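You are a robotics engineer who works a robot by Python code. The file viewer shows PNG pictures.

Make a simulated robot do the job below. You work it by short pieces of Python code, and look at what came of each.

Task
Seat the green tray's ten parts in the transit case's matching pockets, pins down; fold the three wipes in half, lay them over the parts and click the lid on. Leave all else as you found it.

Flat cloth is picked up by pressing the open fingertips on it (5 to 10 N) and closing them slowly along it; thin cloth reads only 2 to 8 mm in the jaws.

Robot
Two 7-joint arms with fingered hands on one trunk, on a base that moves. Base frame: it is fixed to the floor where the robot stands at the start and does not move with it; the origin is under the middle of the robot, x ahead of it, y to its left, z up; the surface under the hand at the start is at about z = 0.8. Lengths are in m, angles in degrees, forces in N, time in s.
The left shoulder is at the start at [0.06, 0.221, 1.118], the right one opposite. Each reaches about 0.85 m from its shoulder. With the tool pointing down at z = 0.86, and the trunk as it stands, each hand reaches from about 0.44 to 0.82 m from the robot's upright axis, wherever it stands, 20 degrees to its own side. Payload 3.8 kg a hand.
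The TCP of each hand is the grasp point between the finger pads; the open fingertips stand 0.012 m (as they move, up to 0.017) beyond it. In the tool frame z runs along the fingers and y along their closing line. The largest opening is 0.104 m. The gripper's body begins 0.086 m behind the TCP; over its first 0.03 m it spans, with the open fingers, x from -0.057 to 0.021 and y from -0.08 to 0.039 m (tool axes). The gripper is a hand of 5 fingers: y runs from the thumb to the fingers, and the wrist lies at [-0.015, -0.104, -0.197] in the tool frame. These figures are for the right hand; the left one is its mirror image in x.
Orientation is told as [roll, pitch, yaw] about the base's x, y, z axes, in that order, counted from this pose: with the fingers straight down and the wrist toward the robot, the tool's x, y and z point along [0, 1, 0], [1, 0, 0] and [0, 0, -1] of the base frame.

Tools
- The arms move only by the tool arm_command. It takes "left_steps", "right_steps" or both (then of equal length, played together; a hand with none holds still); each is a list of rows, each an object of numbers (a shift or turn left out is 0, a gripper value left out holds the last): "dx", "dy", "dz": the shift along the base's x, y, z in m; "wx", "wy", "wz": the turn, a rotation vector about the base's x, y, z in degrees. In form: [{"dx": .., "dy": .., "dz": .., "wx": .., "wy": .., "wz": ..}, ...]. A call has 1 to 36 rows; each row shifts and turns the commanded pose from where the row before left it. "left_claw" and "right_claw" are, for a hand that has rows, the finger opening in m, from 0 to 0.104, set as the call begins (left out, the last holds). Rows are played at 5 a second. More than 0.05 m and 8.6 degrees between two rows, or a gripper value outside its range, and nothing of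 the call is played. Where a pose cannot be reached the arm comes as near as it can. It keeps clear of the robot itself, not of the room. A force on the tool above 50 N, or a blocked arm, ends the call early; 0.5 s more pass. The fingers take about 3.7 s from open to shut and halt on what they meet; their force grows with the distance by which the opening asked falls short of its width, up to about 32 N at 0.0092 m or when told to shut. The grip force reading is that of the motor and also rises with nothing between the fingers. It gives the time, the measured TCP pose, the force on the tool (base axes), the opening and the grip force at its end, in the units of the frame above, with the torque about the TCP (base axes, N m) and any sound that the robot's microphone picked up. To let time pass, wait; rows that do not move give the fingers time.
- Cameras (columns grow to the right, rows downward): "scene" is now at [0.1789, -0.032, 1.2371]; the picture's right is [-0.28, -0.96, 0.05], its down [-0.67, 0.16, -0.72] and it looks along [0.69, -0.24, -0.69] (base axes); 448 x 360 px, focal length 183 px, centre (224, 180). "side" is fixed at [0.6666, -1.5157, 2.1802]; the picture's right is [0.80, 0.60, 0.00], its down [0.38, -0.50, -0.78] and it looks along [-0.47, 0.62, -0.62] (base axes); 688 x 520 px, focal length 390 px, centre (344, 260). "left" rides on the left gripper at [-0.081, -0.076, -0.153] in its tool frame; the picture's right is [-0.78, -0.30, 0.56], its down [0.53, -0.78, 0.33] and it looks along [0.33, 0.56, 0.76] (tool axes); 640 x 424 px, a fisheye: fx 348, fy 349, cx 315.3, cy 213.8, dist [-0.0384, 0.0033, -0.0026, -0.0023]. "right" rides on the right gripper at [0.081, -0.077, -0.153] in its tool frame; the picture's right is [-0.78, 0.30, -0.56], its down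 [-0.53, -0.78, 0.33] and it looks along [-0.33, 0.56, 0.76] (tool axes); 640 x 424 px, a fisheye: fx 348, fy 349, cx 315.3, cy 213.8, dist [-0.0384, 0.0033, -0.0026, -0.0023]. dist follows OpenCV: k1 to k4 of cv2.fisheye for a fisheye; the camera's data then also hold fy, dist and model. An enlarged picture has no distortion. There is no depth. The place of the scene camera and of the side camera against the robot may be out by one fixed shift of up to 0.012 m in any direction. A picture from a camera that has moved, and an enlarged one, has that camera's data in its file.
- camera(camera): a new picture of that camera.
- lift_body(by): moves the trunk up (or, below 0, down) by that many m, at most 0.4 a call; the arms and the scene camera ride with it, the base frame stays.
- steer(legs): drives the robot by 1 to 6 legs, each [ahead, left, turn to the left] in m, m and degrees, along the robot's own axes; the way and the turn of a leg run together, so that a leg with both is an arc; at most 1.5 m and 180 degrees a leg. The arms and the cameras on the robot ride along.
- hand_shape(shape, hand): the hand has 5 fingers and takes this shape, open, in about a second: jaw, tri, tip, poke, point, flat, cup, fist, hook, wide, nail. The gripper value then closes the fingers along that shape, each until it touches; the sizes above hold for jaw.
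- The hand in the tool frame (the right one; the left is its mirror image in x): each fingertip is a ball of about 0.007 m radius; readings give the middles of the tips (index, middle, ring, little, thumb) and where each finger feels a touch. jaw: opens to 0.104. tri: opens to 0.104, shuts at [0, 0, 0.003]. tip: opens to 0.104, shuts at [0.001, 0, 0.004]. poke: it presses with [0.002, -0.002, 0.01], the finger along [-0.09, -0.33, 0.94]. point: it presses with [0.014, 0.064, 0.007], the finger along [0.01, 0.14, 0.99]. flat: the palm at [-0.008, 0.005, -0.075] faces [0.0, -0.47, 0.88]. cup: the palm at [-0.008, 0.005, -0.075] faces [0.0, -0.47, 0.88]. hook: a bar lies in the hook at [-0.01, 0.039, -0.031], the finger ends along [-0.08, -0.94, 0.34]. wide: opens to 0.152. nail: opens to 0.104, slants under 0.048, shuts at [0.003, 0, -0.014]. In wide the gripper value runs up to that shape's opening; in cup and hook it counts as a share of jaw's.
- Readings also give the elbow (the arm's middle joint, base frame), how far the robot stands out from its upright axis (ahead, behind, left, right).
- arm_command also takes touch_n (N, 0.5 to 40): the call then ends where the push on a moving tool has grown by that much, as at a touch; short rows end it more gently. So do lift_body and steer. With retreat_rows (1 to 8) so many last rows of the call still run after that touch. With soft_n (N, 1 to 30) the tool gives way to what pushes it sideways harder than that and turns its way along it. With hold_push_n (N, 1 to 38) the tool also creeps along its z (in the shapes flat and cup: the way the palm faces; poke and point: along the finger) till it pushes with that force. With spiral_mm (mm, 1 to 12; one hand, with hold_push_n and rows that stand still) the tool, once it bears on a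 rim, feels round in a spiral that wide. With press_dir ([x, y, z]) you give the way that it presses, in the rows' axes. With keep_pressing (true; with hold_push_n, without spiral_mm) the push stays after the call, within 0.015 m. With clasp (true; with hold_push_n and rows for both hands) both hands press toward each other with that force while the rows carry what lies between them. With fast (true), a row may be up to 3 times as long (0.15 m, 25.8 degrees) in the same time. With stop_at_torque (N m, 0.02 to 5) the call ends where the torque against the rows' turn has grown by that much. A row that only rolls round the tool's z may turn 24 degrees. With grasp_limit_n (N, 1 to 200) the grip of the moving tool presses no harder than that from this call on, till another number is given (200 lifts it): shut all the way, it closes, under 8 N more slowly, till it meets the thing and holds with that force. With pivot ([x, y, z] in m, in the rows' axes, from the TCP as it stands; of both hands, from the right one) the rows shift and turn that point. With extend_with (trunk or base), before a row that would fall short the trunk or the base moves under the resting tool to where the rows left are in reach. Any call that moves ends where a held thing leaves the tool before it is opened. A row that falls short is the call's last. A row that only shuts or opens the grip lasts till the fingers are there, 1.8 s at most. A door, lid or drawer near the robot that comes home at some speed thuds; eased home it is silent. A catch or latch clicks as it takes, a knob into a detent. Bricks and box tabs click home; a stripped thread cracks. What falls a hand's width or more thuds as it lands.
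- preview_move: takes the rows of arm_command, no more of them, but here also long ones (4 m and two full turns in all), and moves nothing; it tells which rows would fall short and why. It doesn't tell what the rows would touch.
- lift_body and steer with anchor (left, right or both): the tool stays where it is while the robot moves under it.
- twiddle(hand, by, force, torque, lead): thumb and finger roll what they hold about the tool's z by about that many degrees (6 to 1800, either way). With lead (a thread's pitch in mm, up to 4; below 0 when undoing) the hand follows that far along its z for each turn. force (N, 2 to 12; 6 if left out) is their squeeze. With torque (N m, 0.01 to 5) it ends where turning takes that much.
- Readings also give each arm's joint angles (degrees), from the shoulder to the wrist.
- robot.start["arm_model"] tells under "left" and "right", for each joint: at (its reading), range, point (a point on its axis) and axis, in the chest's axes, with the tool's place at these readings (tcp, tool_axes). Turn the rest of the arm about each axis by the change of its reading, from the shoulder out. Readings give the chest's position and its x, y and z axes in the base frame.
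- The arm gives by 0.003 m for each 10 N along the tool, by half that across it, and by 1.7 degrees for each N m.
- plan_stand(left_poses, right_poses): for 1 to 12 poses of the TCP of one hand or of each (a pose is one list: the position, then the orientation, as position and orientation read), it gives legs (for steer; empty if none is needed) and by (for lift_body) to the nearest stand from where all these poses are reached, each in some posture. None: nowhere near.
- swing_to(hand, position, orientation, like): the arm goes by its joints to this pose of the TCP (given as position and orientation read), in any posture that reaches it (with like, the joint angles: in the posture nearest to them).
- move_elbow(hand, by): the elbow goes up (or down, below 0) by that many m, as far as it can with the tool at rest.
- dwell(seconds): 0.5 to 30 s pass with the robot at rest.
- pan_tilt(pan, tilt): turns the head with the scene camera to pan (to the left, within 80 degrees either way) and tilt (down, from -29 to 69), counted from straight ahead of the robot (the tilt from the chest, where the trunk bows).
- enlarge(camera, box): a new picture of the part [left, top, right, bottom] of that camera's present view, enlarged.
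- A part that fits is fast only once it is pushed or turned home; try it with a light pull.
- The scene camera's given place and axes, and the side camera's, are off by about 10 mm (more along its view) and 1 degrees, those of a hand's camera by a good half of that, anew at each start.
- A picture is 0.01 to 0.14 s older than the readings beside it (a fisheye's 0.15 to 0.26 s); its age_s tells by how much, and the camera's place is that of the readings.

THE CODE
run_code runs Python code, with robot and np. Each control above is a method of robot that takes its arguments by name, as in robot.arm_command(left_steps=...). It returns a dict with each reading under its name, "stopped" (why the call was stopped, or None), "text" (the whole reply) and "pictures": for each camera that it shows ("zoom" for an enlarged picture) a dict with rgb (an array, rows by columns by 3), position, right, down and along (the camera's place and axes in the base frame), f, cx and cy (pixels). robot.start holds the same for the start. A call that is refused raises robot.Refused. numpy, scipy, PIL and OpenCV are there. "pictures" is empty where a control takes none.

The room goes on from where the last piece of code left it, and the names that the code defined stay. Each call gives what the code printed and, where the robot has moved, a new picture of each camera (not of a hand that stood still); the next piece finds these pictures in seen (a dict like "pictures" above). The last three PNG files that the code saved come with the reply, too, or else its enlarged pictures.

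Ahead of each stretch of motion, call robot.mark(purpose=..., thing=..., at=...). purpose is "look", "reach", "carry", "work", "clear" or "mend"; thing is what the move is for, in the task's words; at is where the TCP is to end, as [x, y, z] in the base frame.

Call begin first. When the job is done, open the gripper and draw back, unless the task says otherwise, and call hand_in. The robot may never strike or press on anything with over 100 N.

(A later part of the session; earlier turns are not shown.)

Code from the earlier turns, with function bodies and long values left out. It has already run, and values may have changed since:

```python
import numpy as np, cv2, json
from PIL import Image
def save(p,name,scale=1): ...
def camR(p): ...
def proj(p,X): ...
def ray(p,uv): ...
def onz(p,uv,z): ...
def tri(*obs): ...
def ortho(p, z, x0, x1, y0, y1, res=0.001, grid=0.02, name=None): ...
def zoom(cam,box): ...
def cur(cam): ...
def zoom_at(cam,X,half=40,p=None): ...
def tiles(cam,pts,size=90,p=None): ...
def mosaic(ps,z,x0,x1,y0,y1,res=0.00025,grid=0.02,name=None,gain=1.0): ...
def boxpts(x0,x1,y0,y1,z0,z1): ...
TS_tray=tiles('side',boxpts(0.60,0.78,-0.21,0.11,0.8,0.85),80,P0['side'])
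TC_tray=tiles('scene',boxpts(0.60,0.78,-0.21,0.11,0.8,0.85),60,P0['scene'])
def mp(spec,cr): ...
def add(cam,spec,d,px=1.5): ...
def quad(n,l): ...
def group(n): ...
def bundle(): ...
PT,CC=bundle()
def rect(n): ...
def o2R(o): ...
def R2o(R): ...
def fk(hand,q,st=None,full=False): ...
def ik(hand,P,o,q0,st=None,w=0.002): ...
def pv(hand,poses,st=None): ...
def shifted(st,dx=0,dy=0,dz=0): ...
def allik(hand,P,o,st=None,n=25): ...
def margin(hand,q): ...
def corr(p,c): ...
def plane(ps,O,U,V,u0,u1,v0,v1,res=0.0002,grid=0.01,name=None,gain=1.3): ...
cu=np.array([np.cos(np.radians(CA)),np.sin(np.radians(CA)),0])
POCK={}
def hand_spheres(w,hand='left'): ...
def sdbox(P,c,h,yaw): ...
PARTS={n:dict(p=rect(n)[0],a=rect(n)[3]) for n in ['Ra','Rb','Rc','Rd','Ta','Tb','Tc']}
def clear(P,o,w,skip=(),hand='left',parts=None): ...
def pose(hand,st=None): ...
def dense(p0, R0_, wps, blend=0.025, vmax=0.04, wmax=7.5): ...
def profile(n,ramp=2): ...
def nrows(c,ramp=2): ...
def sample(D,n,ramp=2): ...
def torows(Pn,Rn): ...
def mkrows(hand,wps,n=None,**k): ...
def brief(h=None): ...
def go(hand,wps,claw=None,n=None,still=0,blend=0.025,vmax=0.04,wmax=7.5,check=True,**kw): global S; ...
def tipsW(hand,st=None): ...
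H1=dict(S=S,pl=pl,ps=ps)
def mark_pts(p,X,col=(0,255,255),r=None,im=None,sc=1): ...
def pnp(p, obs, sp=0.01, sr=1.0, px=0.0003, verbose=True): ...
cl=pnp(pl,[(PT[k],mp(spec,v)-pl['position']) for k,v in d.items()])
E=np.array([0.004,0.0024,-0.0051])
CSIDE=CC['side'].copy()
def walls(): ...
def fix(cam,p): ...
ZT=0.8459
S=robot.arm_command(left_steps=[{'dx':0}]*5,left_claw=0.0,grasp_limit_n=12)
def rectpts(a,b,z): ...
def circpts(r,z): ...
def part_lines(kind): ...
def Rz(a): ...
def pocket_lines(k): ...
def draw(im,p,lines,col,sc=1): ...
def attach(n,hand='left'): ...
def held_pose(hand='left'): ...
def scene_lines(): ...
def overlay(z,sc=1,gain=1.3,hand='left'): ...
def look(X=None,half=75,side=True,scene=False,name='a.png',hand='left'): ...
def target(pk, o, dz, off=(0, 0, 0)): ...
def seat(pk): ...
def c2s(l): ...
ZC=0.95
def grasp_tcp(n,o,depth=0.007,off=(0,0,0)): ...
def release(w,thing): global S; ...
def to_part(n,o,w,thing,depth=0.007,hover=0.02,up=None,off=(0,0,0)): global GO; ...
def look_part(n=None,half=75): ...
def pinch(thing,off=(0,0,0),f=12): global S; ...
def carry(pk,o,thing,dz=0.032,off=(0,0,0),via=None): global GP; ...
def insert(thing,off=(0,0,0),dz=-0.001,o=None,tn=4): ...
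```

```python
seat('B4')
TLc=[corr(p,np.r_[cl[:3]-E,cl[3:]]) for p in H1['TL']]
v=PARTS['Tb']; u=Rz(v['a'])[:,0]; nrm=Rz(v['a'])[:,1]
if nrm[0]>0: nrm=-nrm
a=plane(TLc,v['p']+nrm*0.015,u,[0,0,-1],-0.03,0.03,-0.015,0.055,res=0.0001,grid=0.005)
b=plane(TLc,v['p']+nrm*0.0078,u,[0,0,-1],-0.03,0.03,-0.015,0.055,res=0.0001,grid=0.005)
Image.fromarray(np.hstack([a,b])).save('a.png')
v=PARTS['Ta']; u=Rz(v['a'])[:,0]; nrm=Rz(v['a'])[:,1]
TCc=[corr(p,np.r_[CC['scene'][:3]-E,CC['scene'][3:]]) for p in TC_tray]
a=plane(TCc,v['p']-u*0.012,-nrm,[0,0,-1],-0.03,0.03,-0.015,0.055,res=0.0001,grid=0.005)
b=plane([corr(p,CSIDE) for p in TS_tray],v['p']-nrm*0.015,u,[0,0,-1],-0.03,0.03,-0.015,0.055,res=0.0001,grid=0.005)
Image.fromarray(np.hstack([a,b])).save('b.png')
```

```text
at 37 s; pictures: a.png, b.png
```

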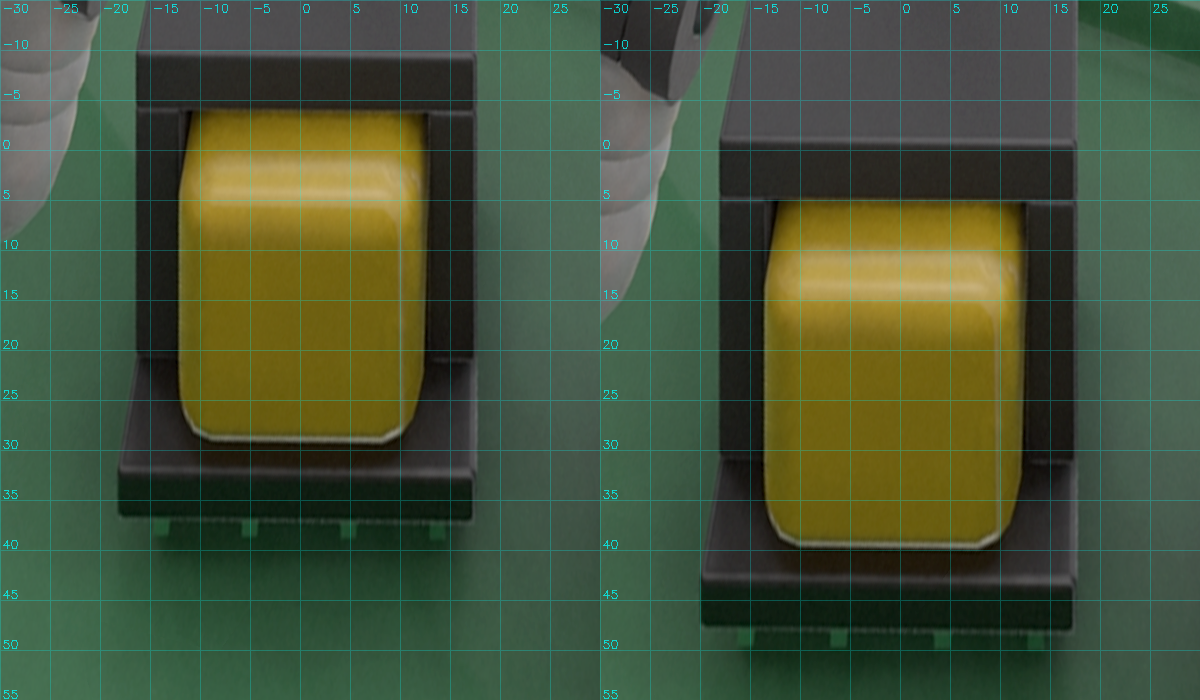

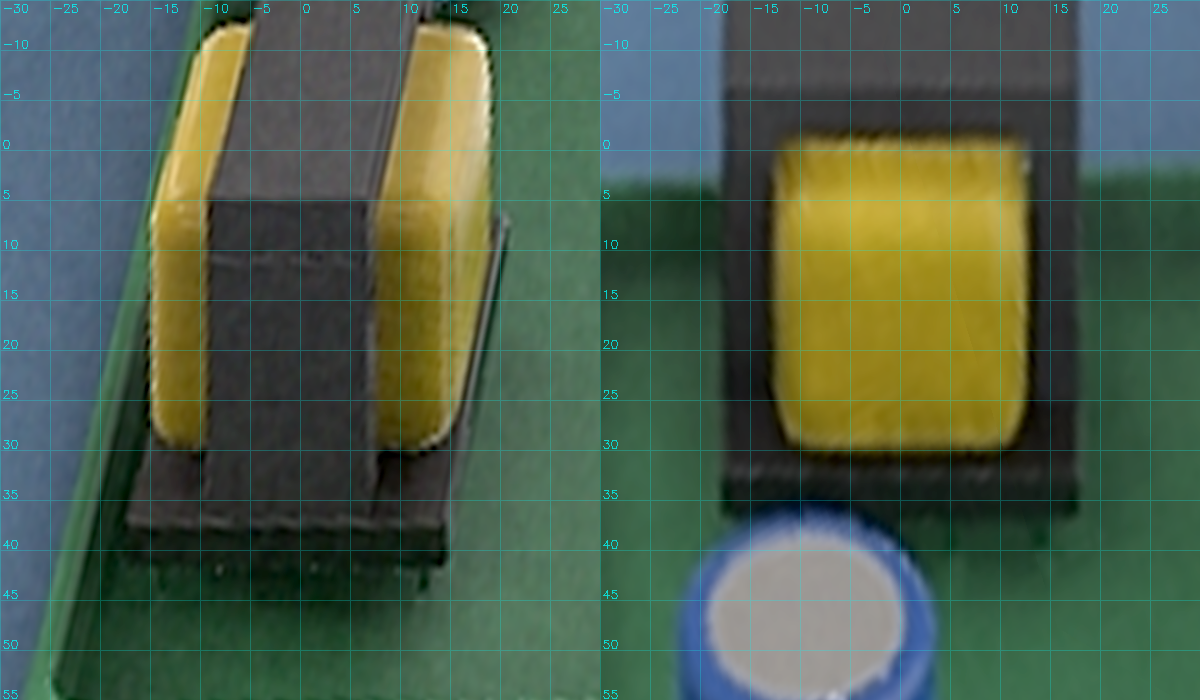

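```python
release(0.036,'relay')
to_part('Tb',[20,-8,20.5],0.042,'transformer in the green tray',depth=0.0135,hover=0.026)
Z=look_part()
```

```text
left t 38.6 [0.7298, -0.4363, 0.8447] [19.8, -0.1, -88.8] F [0.1, 0.1, -0.3] gap 0.0364 grip 0.1 q [73, 2, -43, 48, 64, -66, -69]
   left joints allow a turn about the tool's z of: [10.0, -150.0]
left t 43.1 [0.7039, -0.0157, 0.8618] [20.0, -7.7, 20.7] F [-0.6, 0.4, -0.5] gap 0.0412 grip 0.0 q [52, 36, -29, 84, 6, -83, 32]
   left joints allow a turn about the tool's z of: [100.0, -80.0]
at 43 s; pictures: scene, left, side, a.png
```

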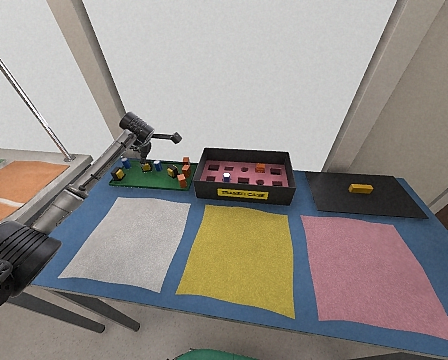

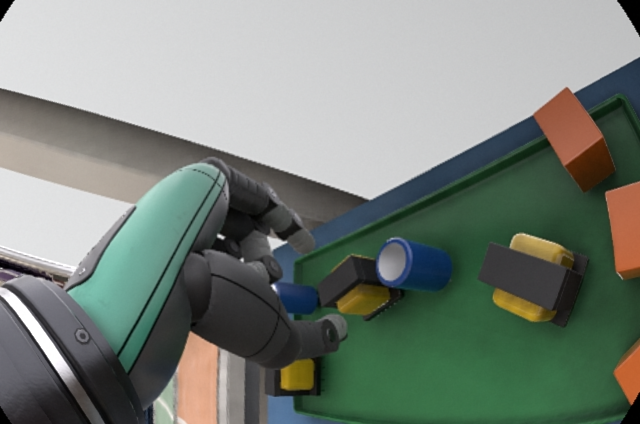

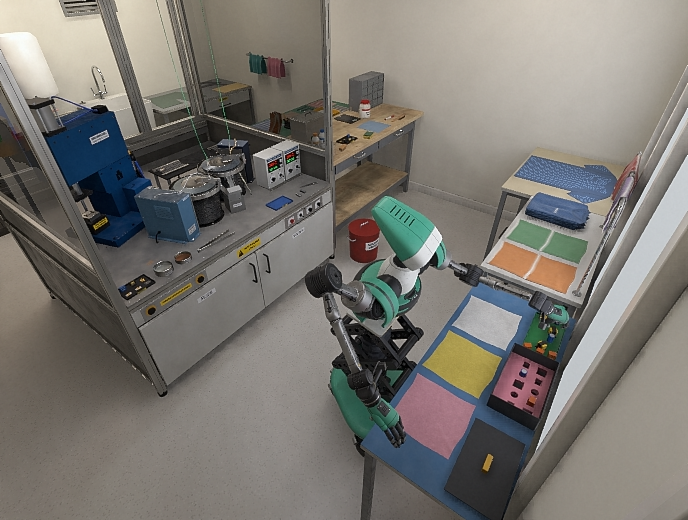

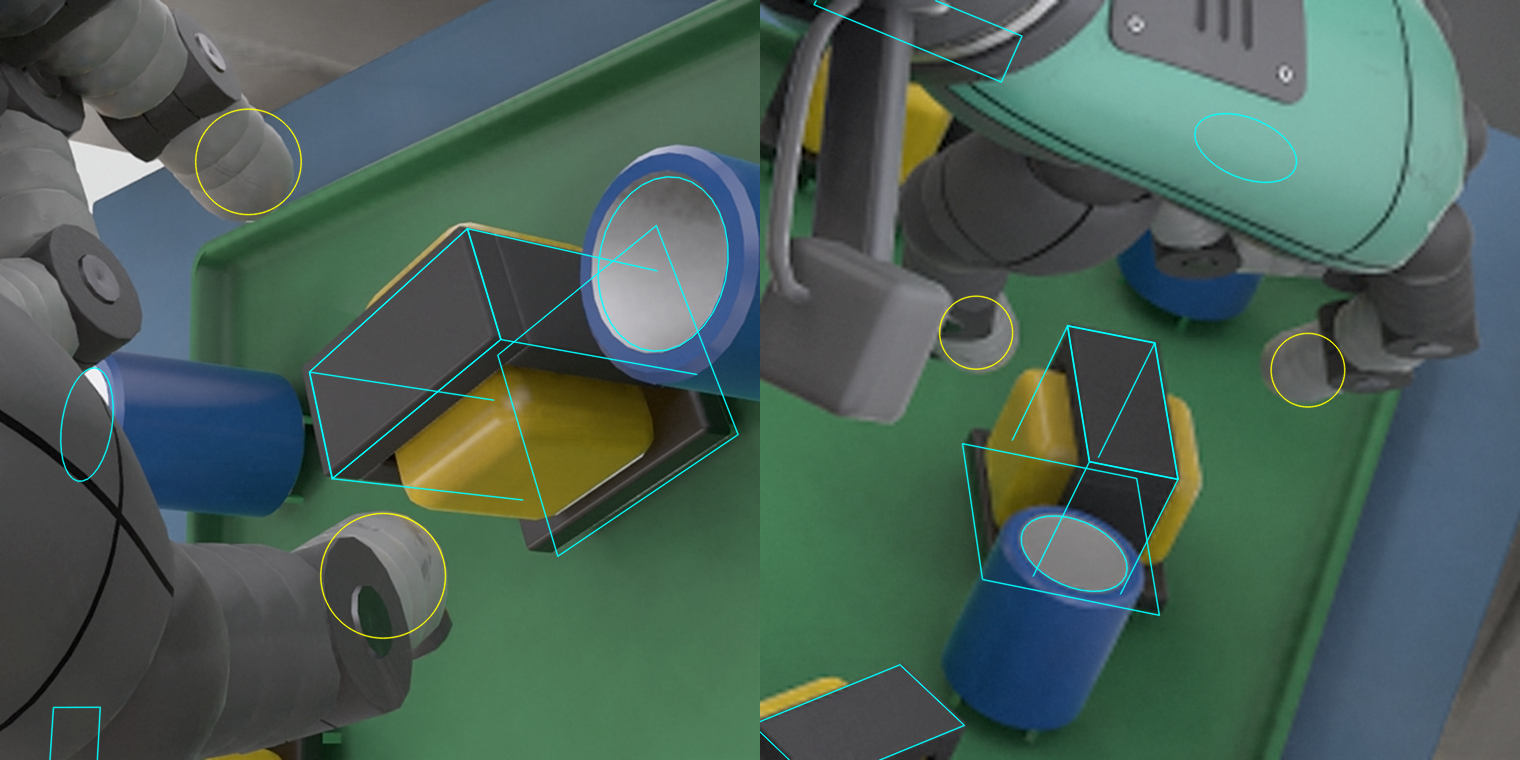

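```python
pinch('transformer')
Z=look()
```

```text
left t 44.5 [0.7052, -0.0167, 0.8355] [19.8, -8.2, 20.2] F [-0.3, 0.3, -0.5] gap 0.0412 grip 0.0 q [50, 36, -31, 82, 5, -79, 34]
   left joints allow a turn about the tool's z of: [100.0, -80.0]
left t 46.4 [0.7052, -0.0167, 0.8353] [19.8, -8.2, 20.2] F [-0.5, 0.3, -0.6] gap 0.0286 grip 11.7 q [50, 36, -31, 82, 5, -79, 34]
   left_touch: [[-0.0001, 0.0165, 0.0025], -, -, -, [0.0003, -0.0149, 0.0035]]
   left joints allow a turn about the tool's z of: [100.0, -80.0]
at 46 s; pictures: scene, left, side, a.png
```

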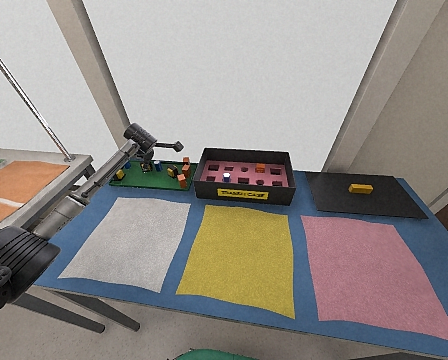

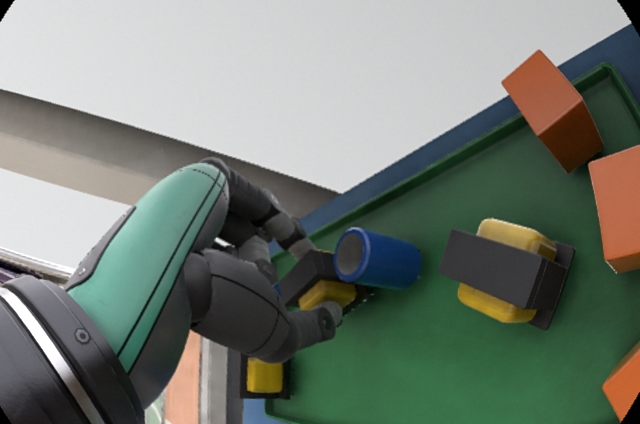

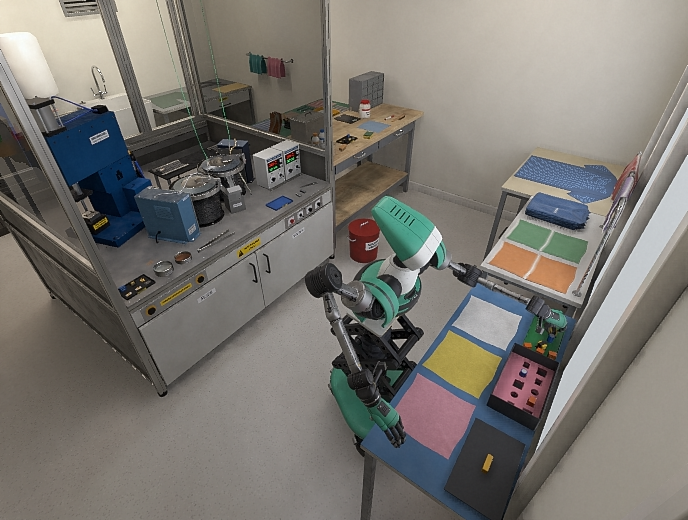

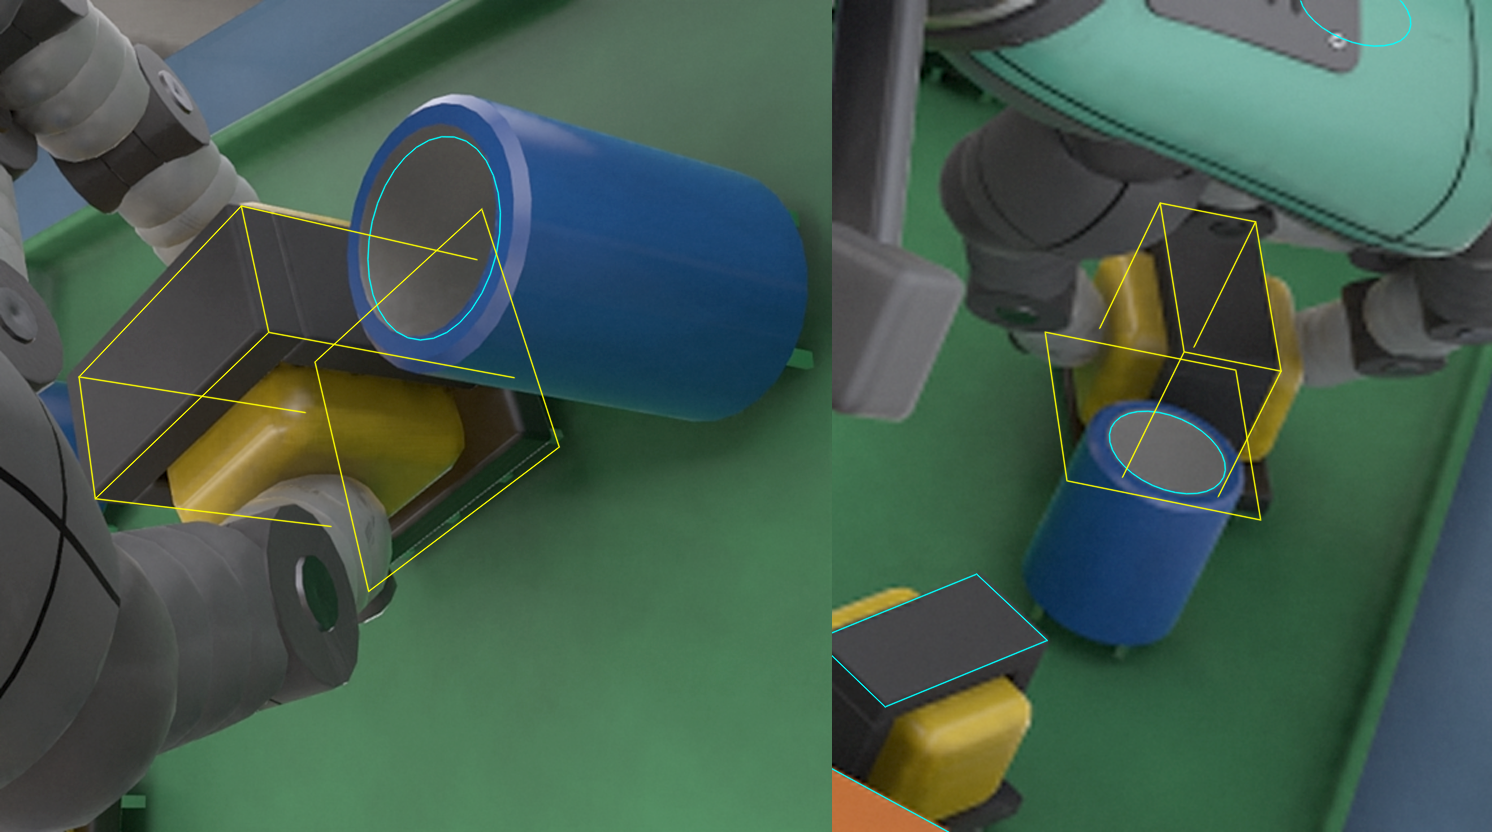

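```python
carry('B1',[20,-10.5,1.4],'transformer',off=(-0.001,0,0))
Z=look(scene=False)
zd=fix('side',zoom_at('side',pose('left')[0]+[0.015,0,0.015],18,fix('side',cur('side'))))
plane([zd],POCK['B1']*[1,1,0]+[0,0,0.882],cu,[0,0,-1],-0.06,0.06,-0.07,0.07,res=0.00016,name='b.png');
```

```text
left t 49.8 [0.7249, -0.2699, 0.8669] [20.1, -10.5, 1.7] F [-0.3, 0.3, -1.3] gap 0.0286 grip 12.1 q [60, 15, -46, 82, -1, -84, 35]
   left_touch: [[0.0005, 0.0157, 0.0034], -, -, -, [0.0004, -0.0151, 0.0031]]
   left joints allow a turn about the tool's z of: [100.0, -70.0]
at 50 s; pictures: scene, left, side, a.png, b.png
```

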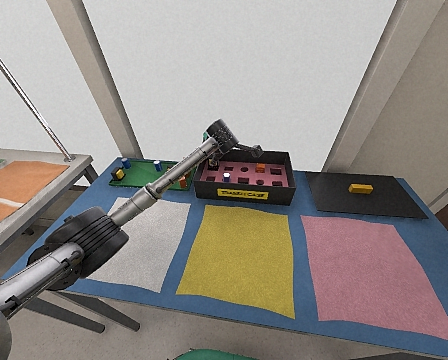

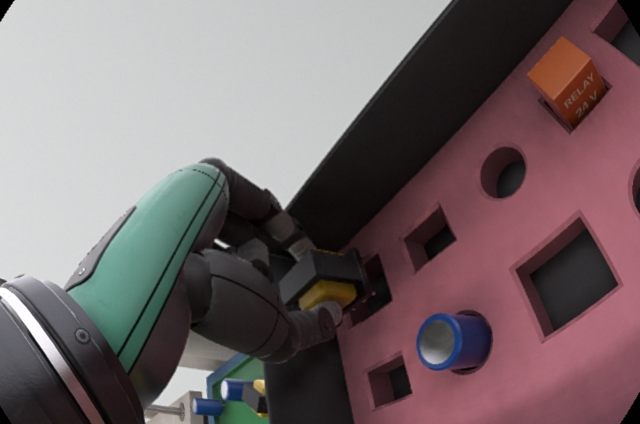

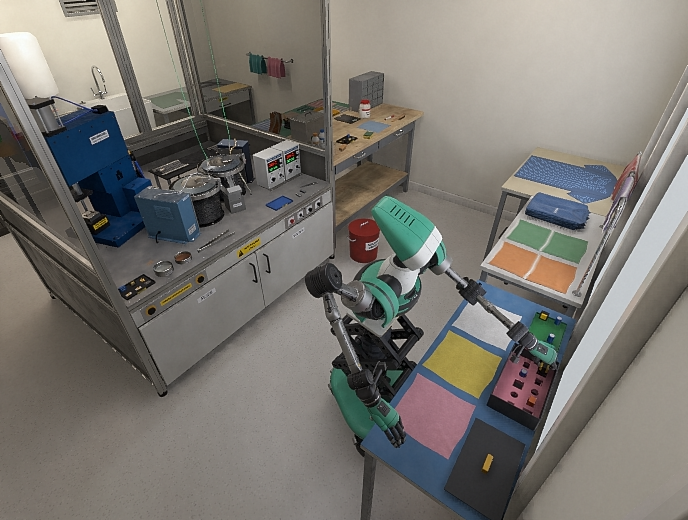

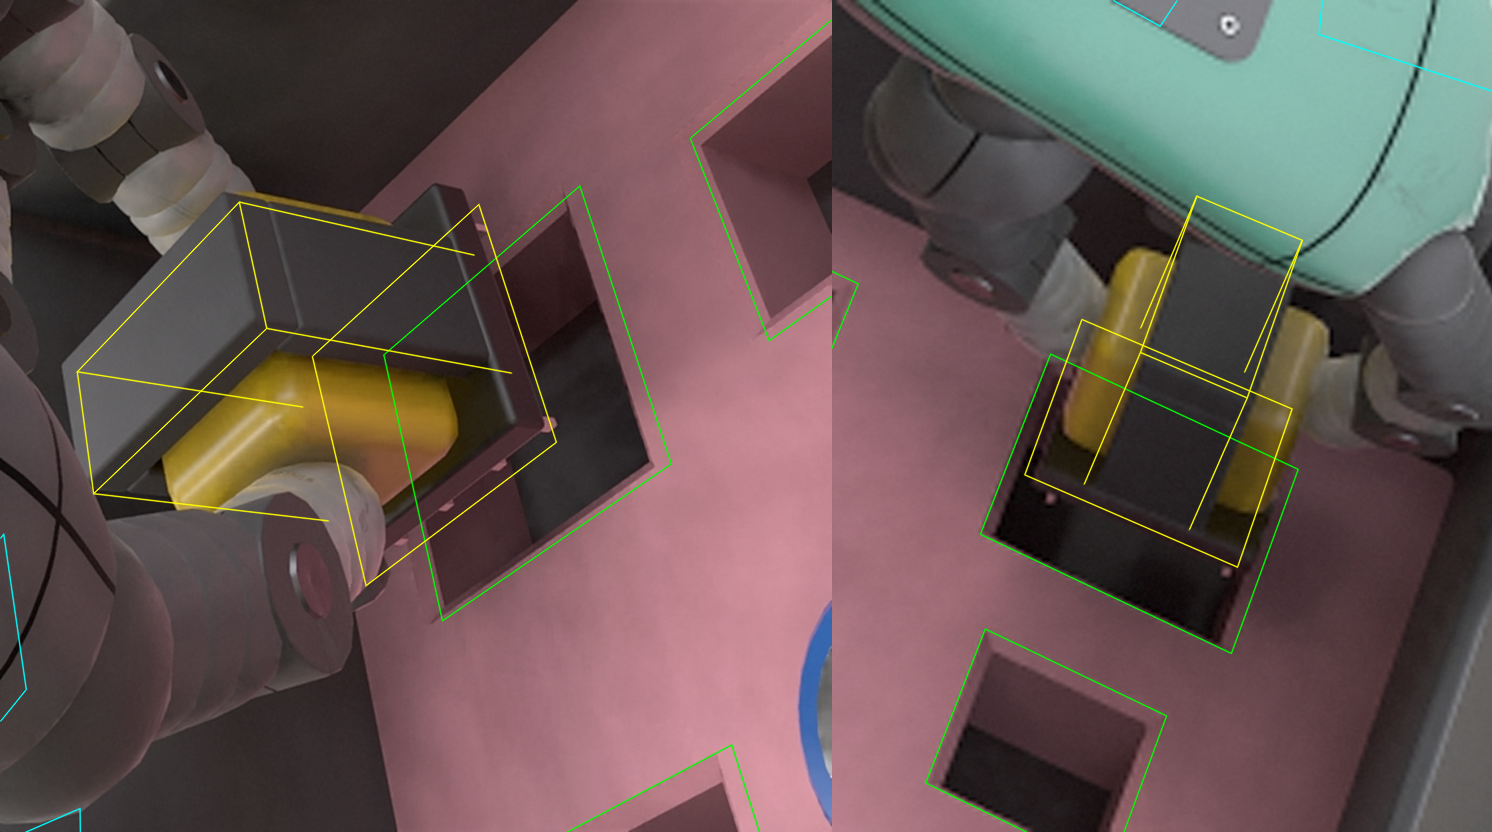

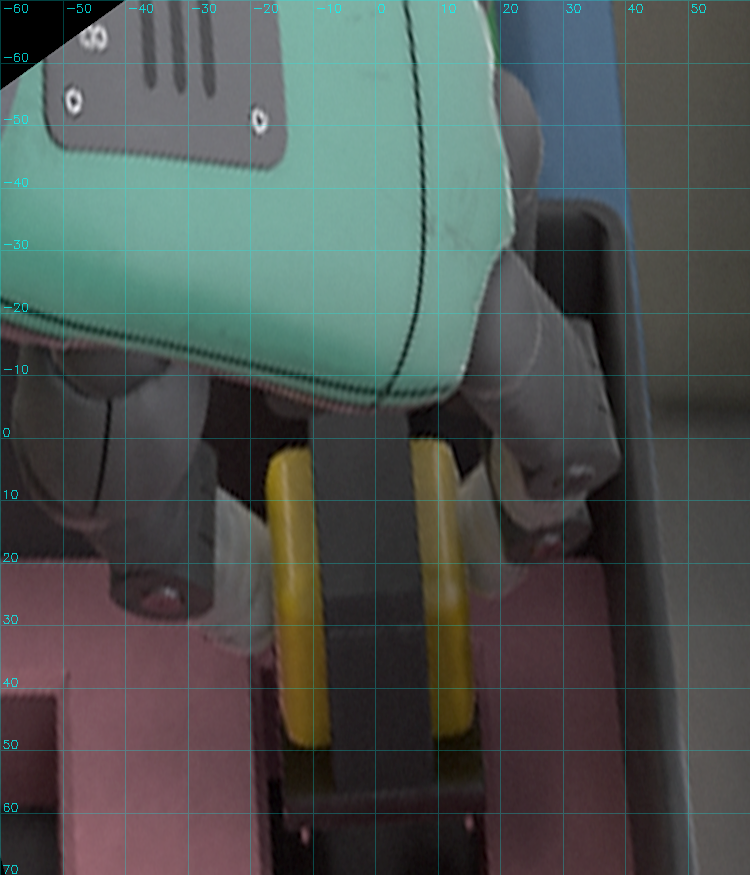

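```python
insert('transformer',off=(-0.0015,0.0,0))
Z=look()
```

```text
left t 51.9 [0.7248, -0.2698, 0.8444] [20.1, -10.4, 1.2] F [0.3, 0.0, -0.8] gap 0.0269 grip 12.3 q [58, 15, -46, 81, -2, -82, 36]
STOPPED stopped in row 8 (left hand): the force on the tool changed by as much as was asked; the commanded pose now lies on the row's line, as far along as the tool got
   left_touch: [[0.0007, 0.0164, 0.0033], -, -, -, [0.0005, -0.0152, 0.0023]]
   left joints allow a turn about the tool's z of: [100.0, -70.0]
   stopped in row 8 (left hand): the force on the tool changed by as much as was asked; the commanded pose now lies on the row's line, as far along as the tool got
height over tray level mm 9.0
at 52 s; pictures: scene, left, side, a.png
```

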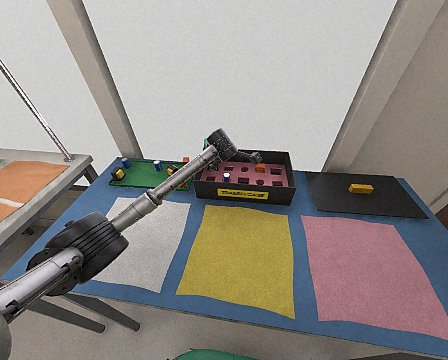

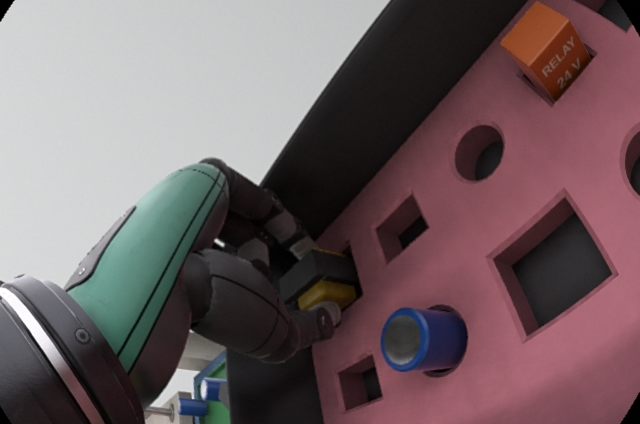

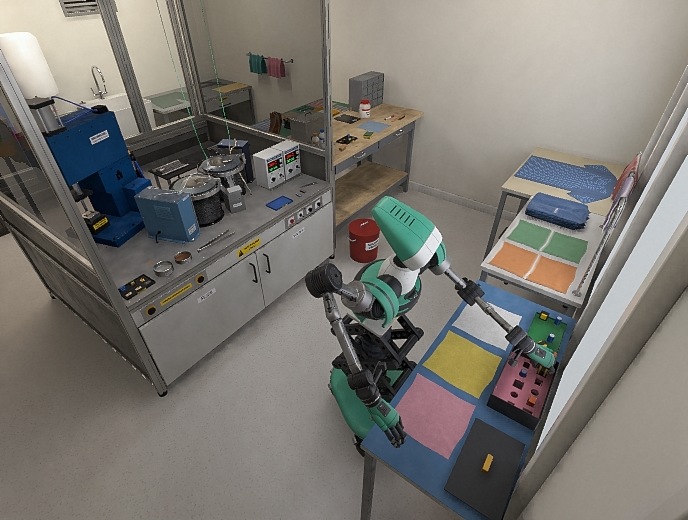

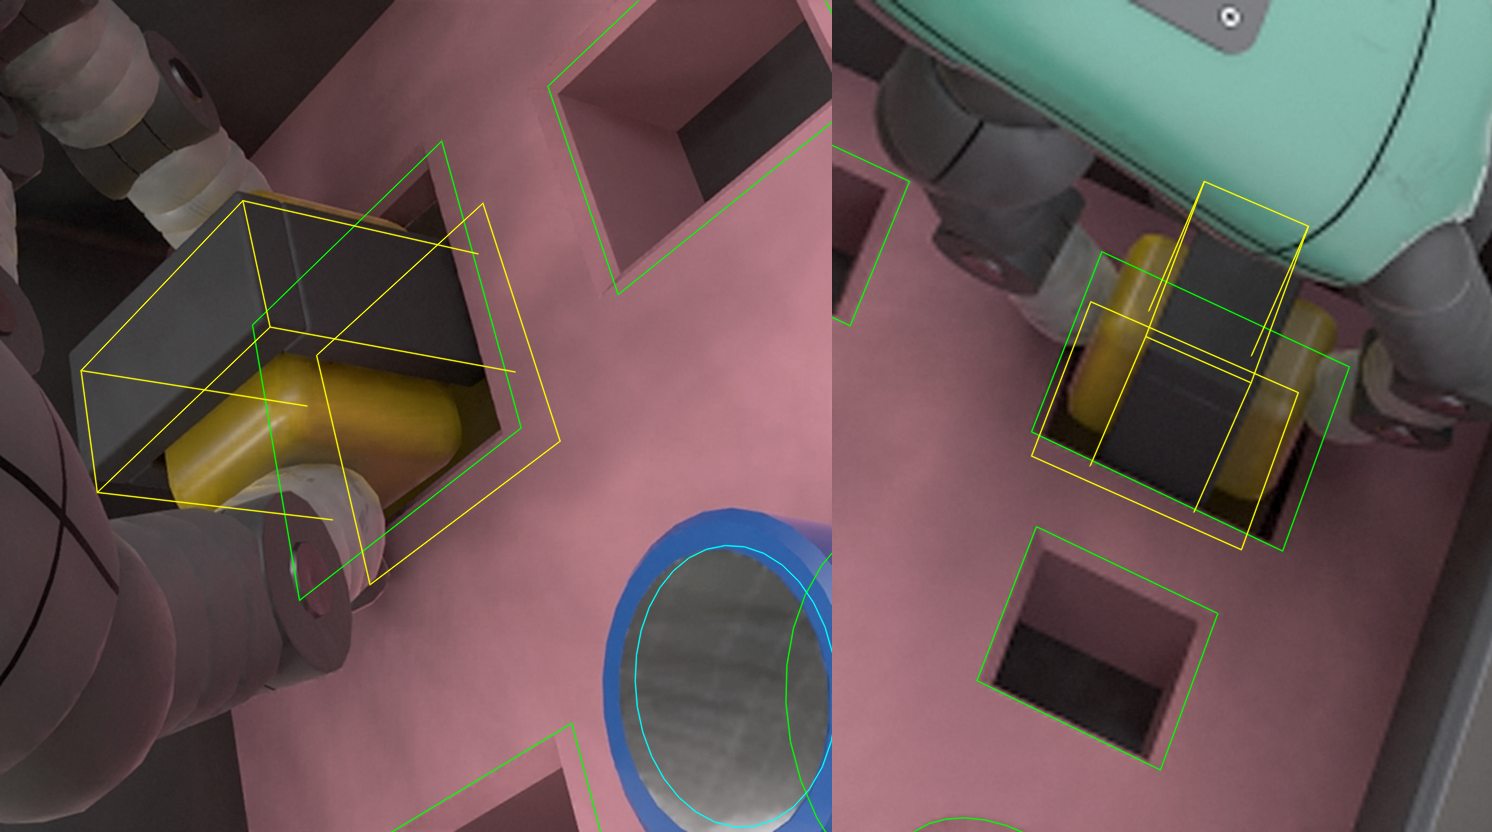

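```python
G=target('B1',[20,-10,1.4],0.0,(0.0,0,0)); p=pose('left')[0]
go('left',[([G[0],G[1],p[2]-0.002],[20,-10,1.4]),(G,None)],blend=0.002,vmax=0.003,touch_n=4)
print((held_pose()[0][2]-ZT)*1000)
Z=look()
```

```text
left t 53.2 [0.7256, -0.2698, 0.8443] [20.1, -9.9, 1.2] F [-0.2, 0.2, 0.9] gap 0.0266 grip 11.3 q [58, 14, -46, 80, -2, -82, 35]
STOPPED stopped in row 4 (left hand): the force on the tool changed by as much as was asked; the commanded pose now lies on the row's line, as far along as the tool got
   left_touch: [[-0.0009, 0.016, 0.0026], -, -, -, [-0.001, -0.017, 0.0055]]
   left joints allow a turn about the tool's z of: [100.0, -70.0]
   stopped in row 4 (left hand): the force on the tool changed by as much as was asked; the commanded pose now lies on the row's line, as far along as the tool got
8.939572579295119
at 53 s; pictures: scene, side, a.png
```

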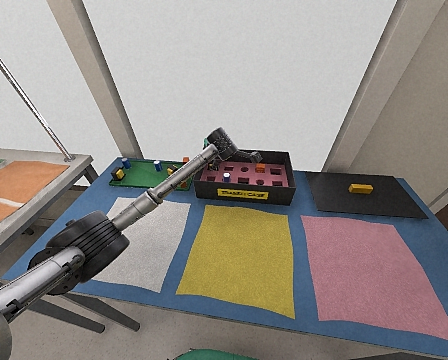

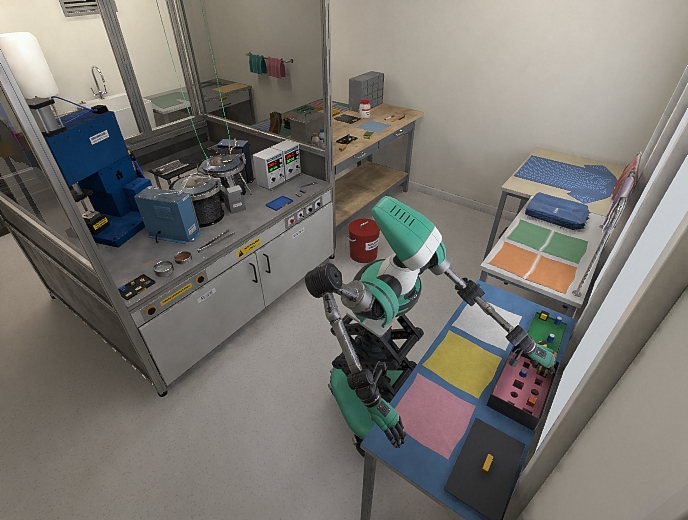

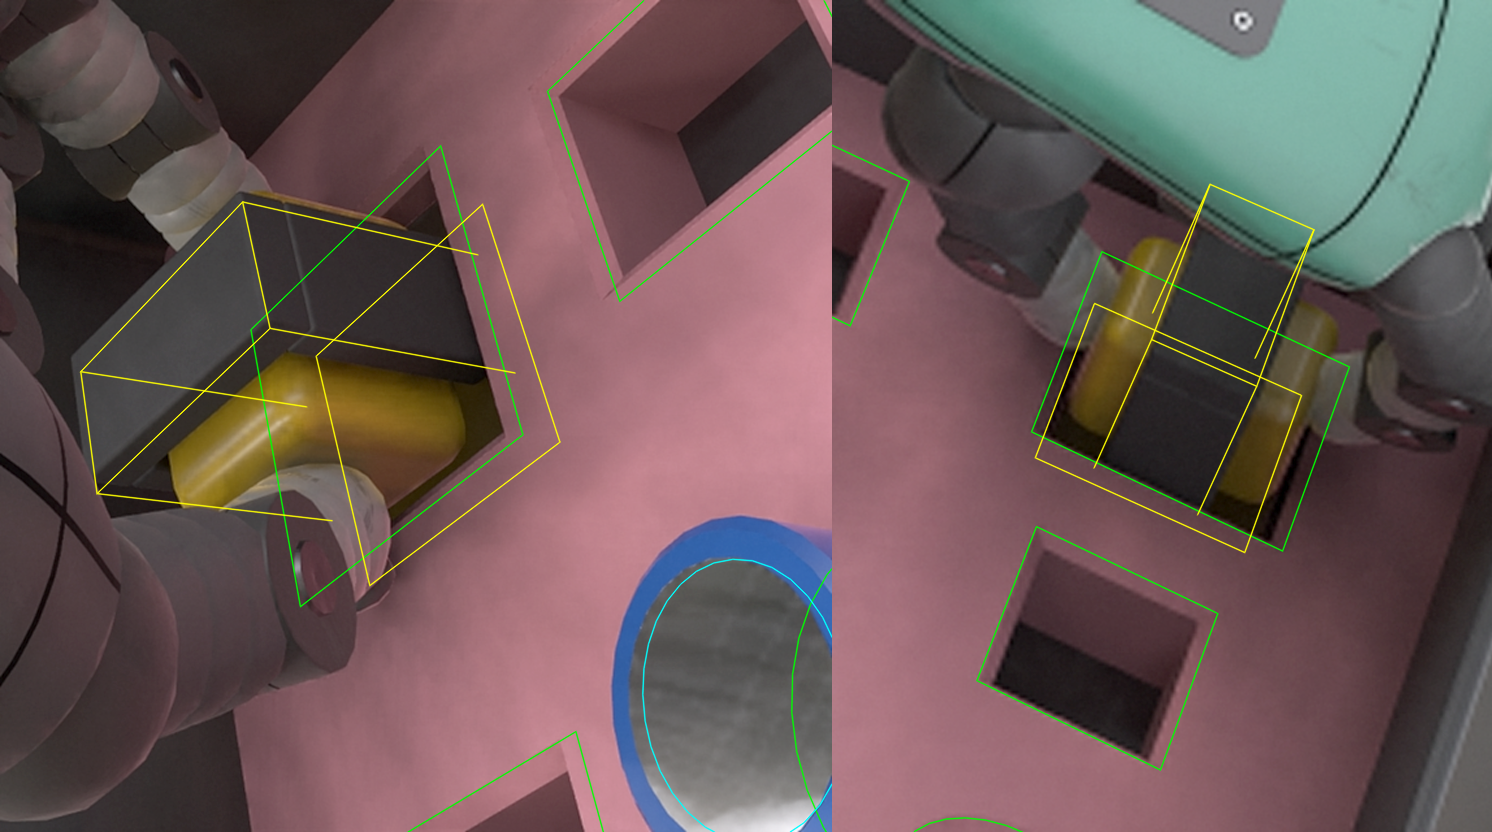

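```python
release(0.034,'transformer'); seat('B1')
Z=look()
```

```text
left t 54.7 [0.7266, -0.2699, 0.8448] [20.1, -10.0, 1.2] F [0.7, 0.0, 2.4] gap 0.0325 grip 0.0 q [59, 14, -46, 80, -2, -82, 35]
   left_touch: [-, -, -, -, [-0.0026, -0.0273, 0.0119]]
   left joints allow a turn about the tool's z of: [100.0, -70.0]
at 55 s; pictures: scene, left, side, a.png
```

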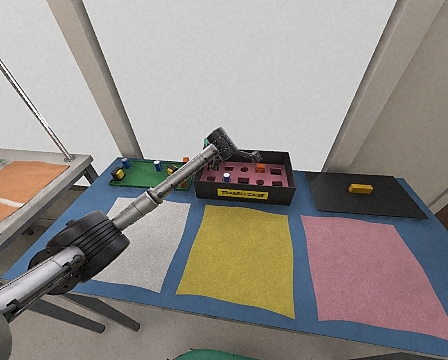

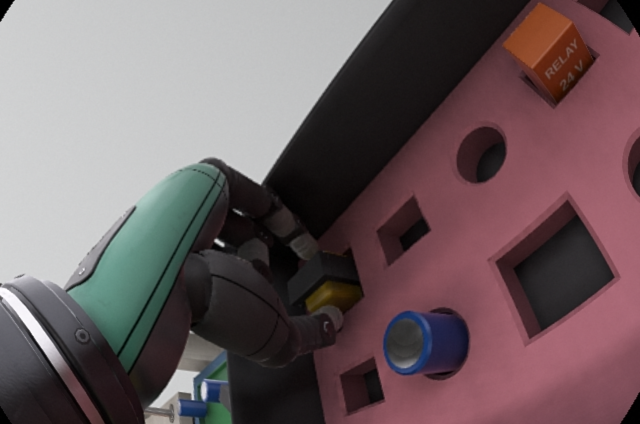

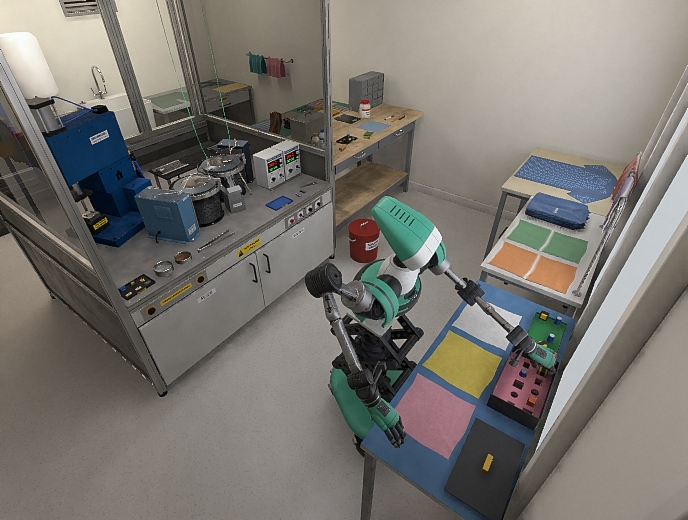

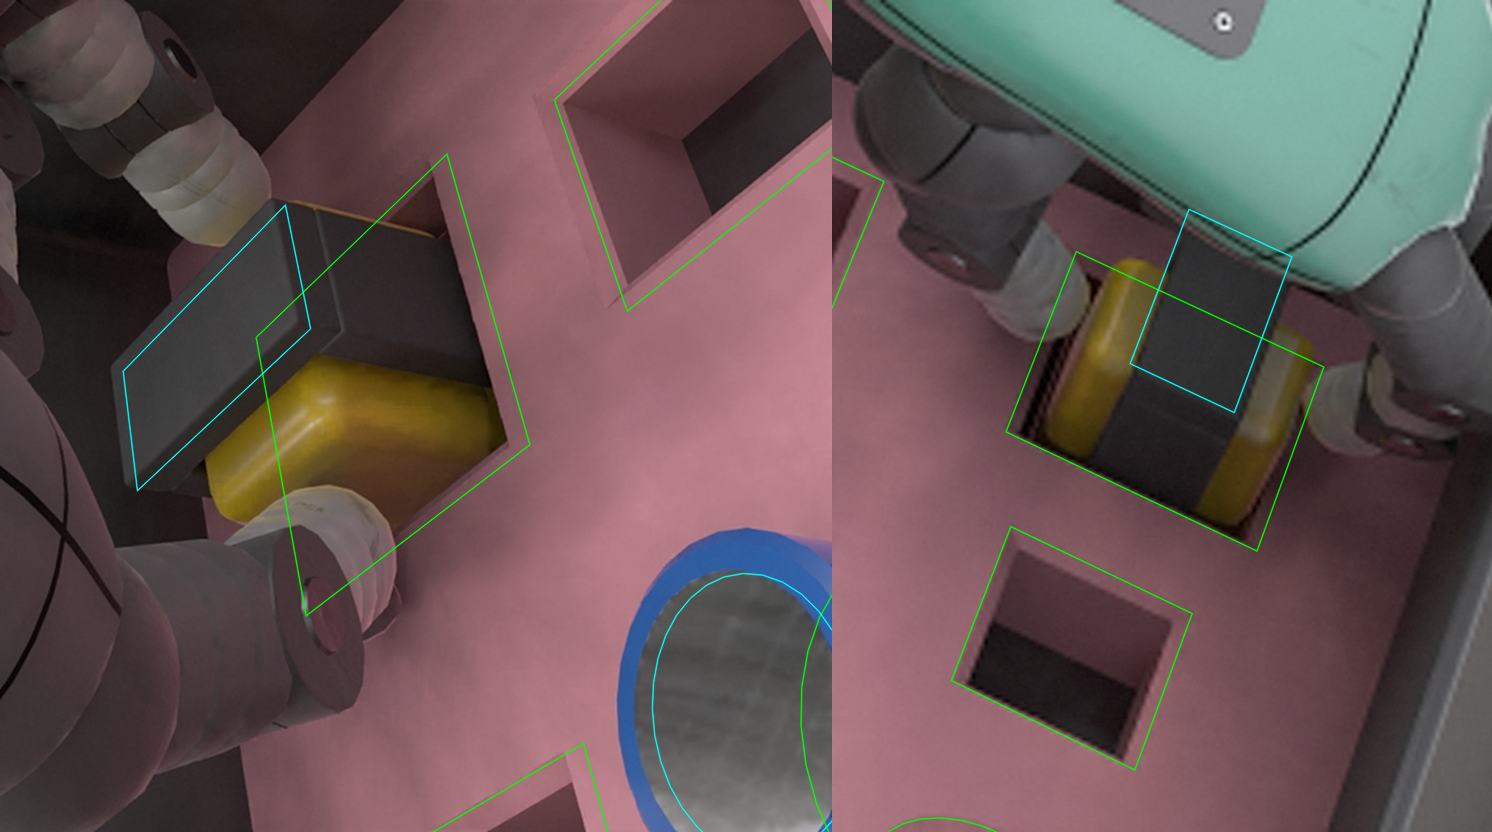

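```python
print(c2s(clear(grasp_tcp('c3',[20,0,-60]),[20,0,-60],.036,['c3'])))
to_part('c3',[20,0,-60],None,'capacitor in the green tray',up=(-0.002,0,0))
Z=look_part()
```

```text
Tc 18.4 Rb 48.9 Rc 60.5
left t 57.9 [0.7052, -0.061, 0.8617] [20.0, -0.2, -59.6] F [0.1, -0.2, 0.1] gap 0.0347 grip 0.1 q [54, 44, -25, 74, 71, -69, -61]
   left joints allow a turn about the tool's z of: [60.0, -210.0]
at 58 s; pictures: scene, left, side, a.png
```

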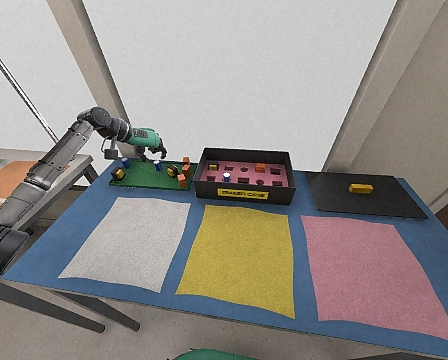

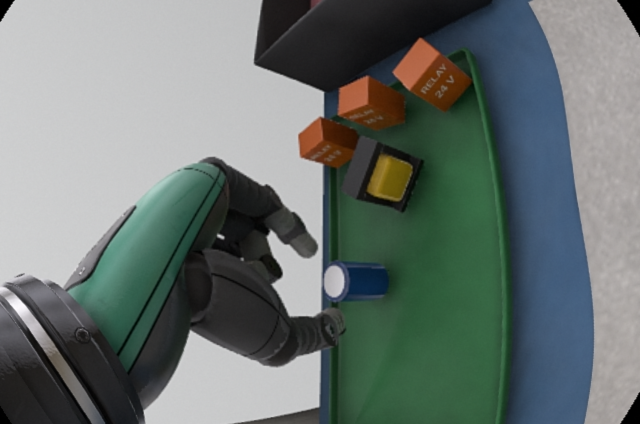

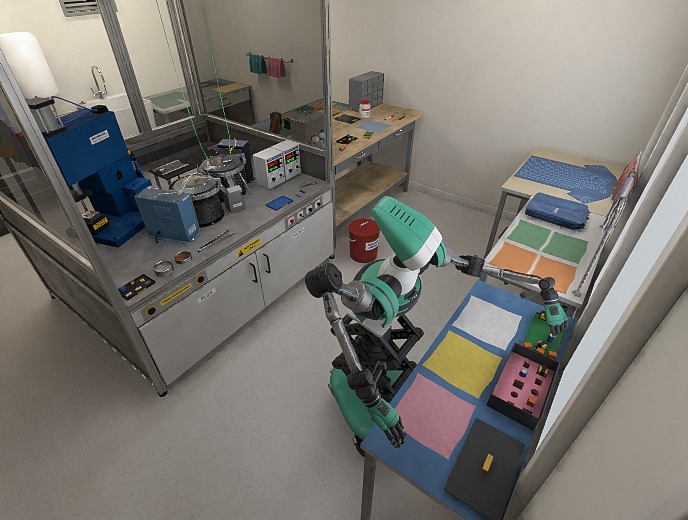

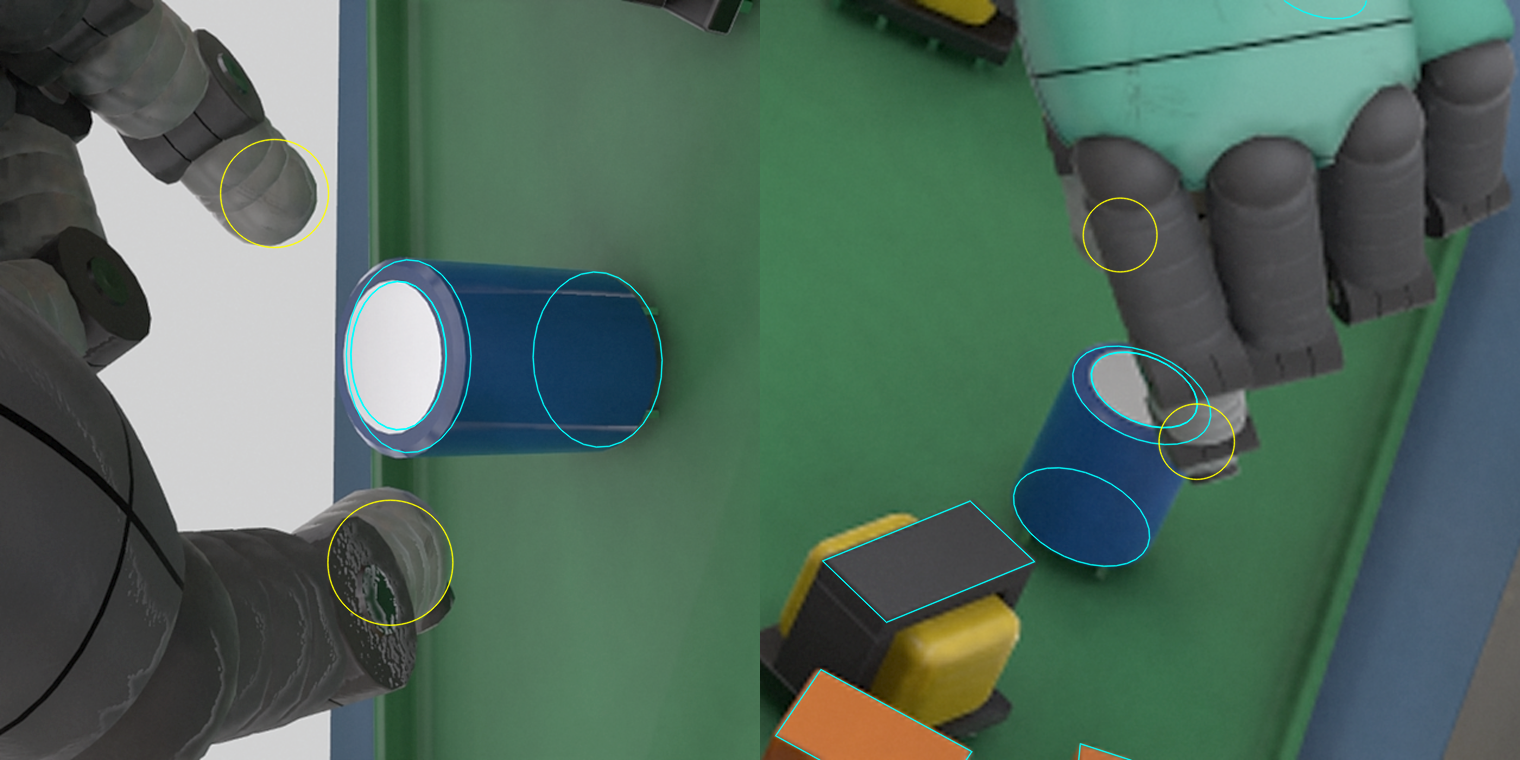

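```python
G=POCK['B3']+[0,0,0.0199]
for y in (-45,-55,-65): print(y,c2s(clear(G,[20,0,y],.035,['c3'])))
pinch('capacitor',off=(0.0005,0.0003,0))
assert 0.018<S['left_finger_gap']<0.026
carry('B3',[20,0,-60],'capacitor')
Z=look()
```

```text
-45 back 4.4 Ra 9.6 c2 32.3
-55 Ra 6.9 back 7.2 c2 31.5
-65 Ra 5.6 back 11.2 c2 31.9
left t 59.0 [0.7075, -0.0612, 0.842] [20.2, 0.3, -60.1] F [0.3, -0.3, 0.4] gap 0.0347 grip 0.1 q [54, 43, -26, 72, 70, -68, -63]
   left joints allow a turn about the tool's z of: [60.0, -210.0]
left t 60.8 [0.7075, -0.0611, 0.8423] [20.2, 0.3, -60.1] F [0.1, -0.3, 0.3] gap 0.021 grip 12.3 q [54, 43, -26, 72, 70, -68, -63]
   left_touch: [[-0.0013, 0.0123, 0.0046], -, -, -, [-0.0016, -0.0132, 0.0031]]
   left joints allow a turn about the tool's z of: [60.0, -210.0]
left t 64.4 [0.7284, -0.3819, 0.8738] [19.9, 0.0, -60.0] F [0.1, -0.3, 0.0] gap 0.021 grip 11.6 q [68, 12, -46, 70, 45, -66, -28]
   left_touch: [[-0.0008, 0.0128, 0.0045], -, -, -, [-0.0019, -0.013, 0.0036]]
   left joints allow a turn about the tool's z of: [40.0, -130.0]
at 64 s; pictures: scene, left, side, a.png
```

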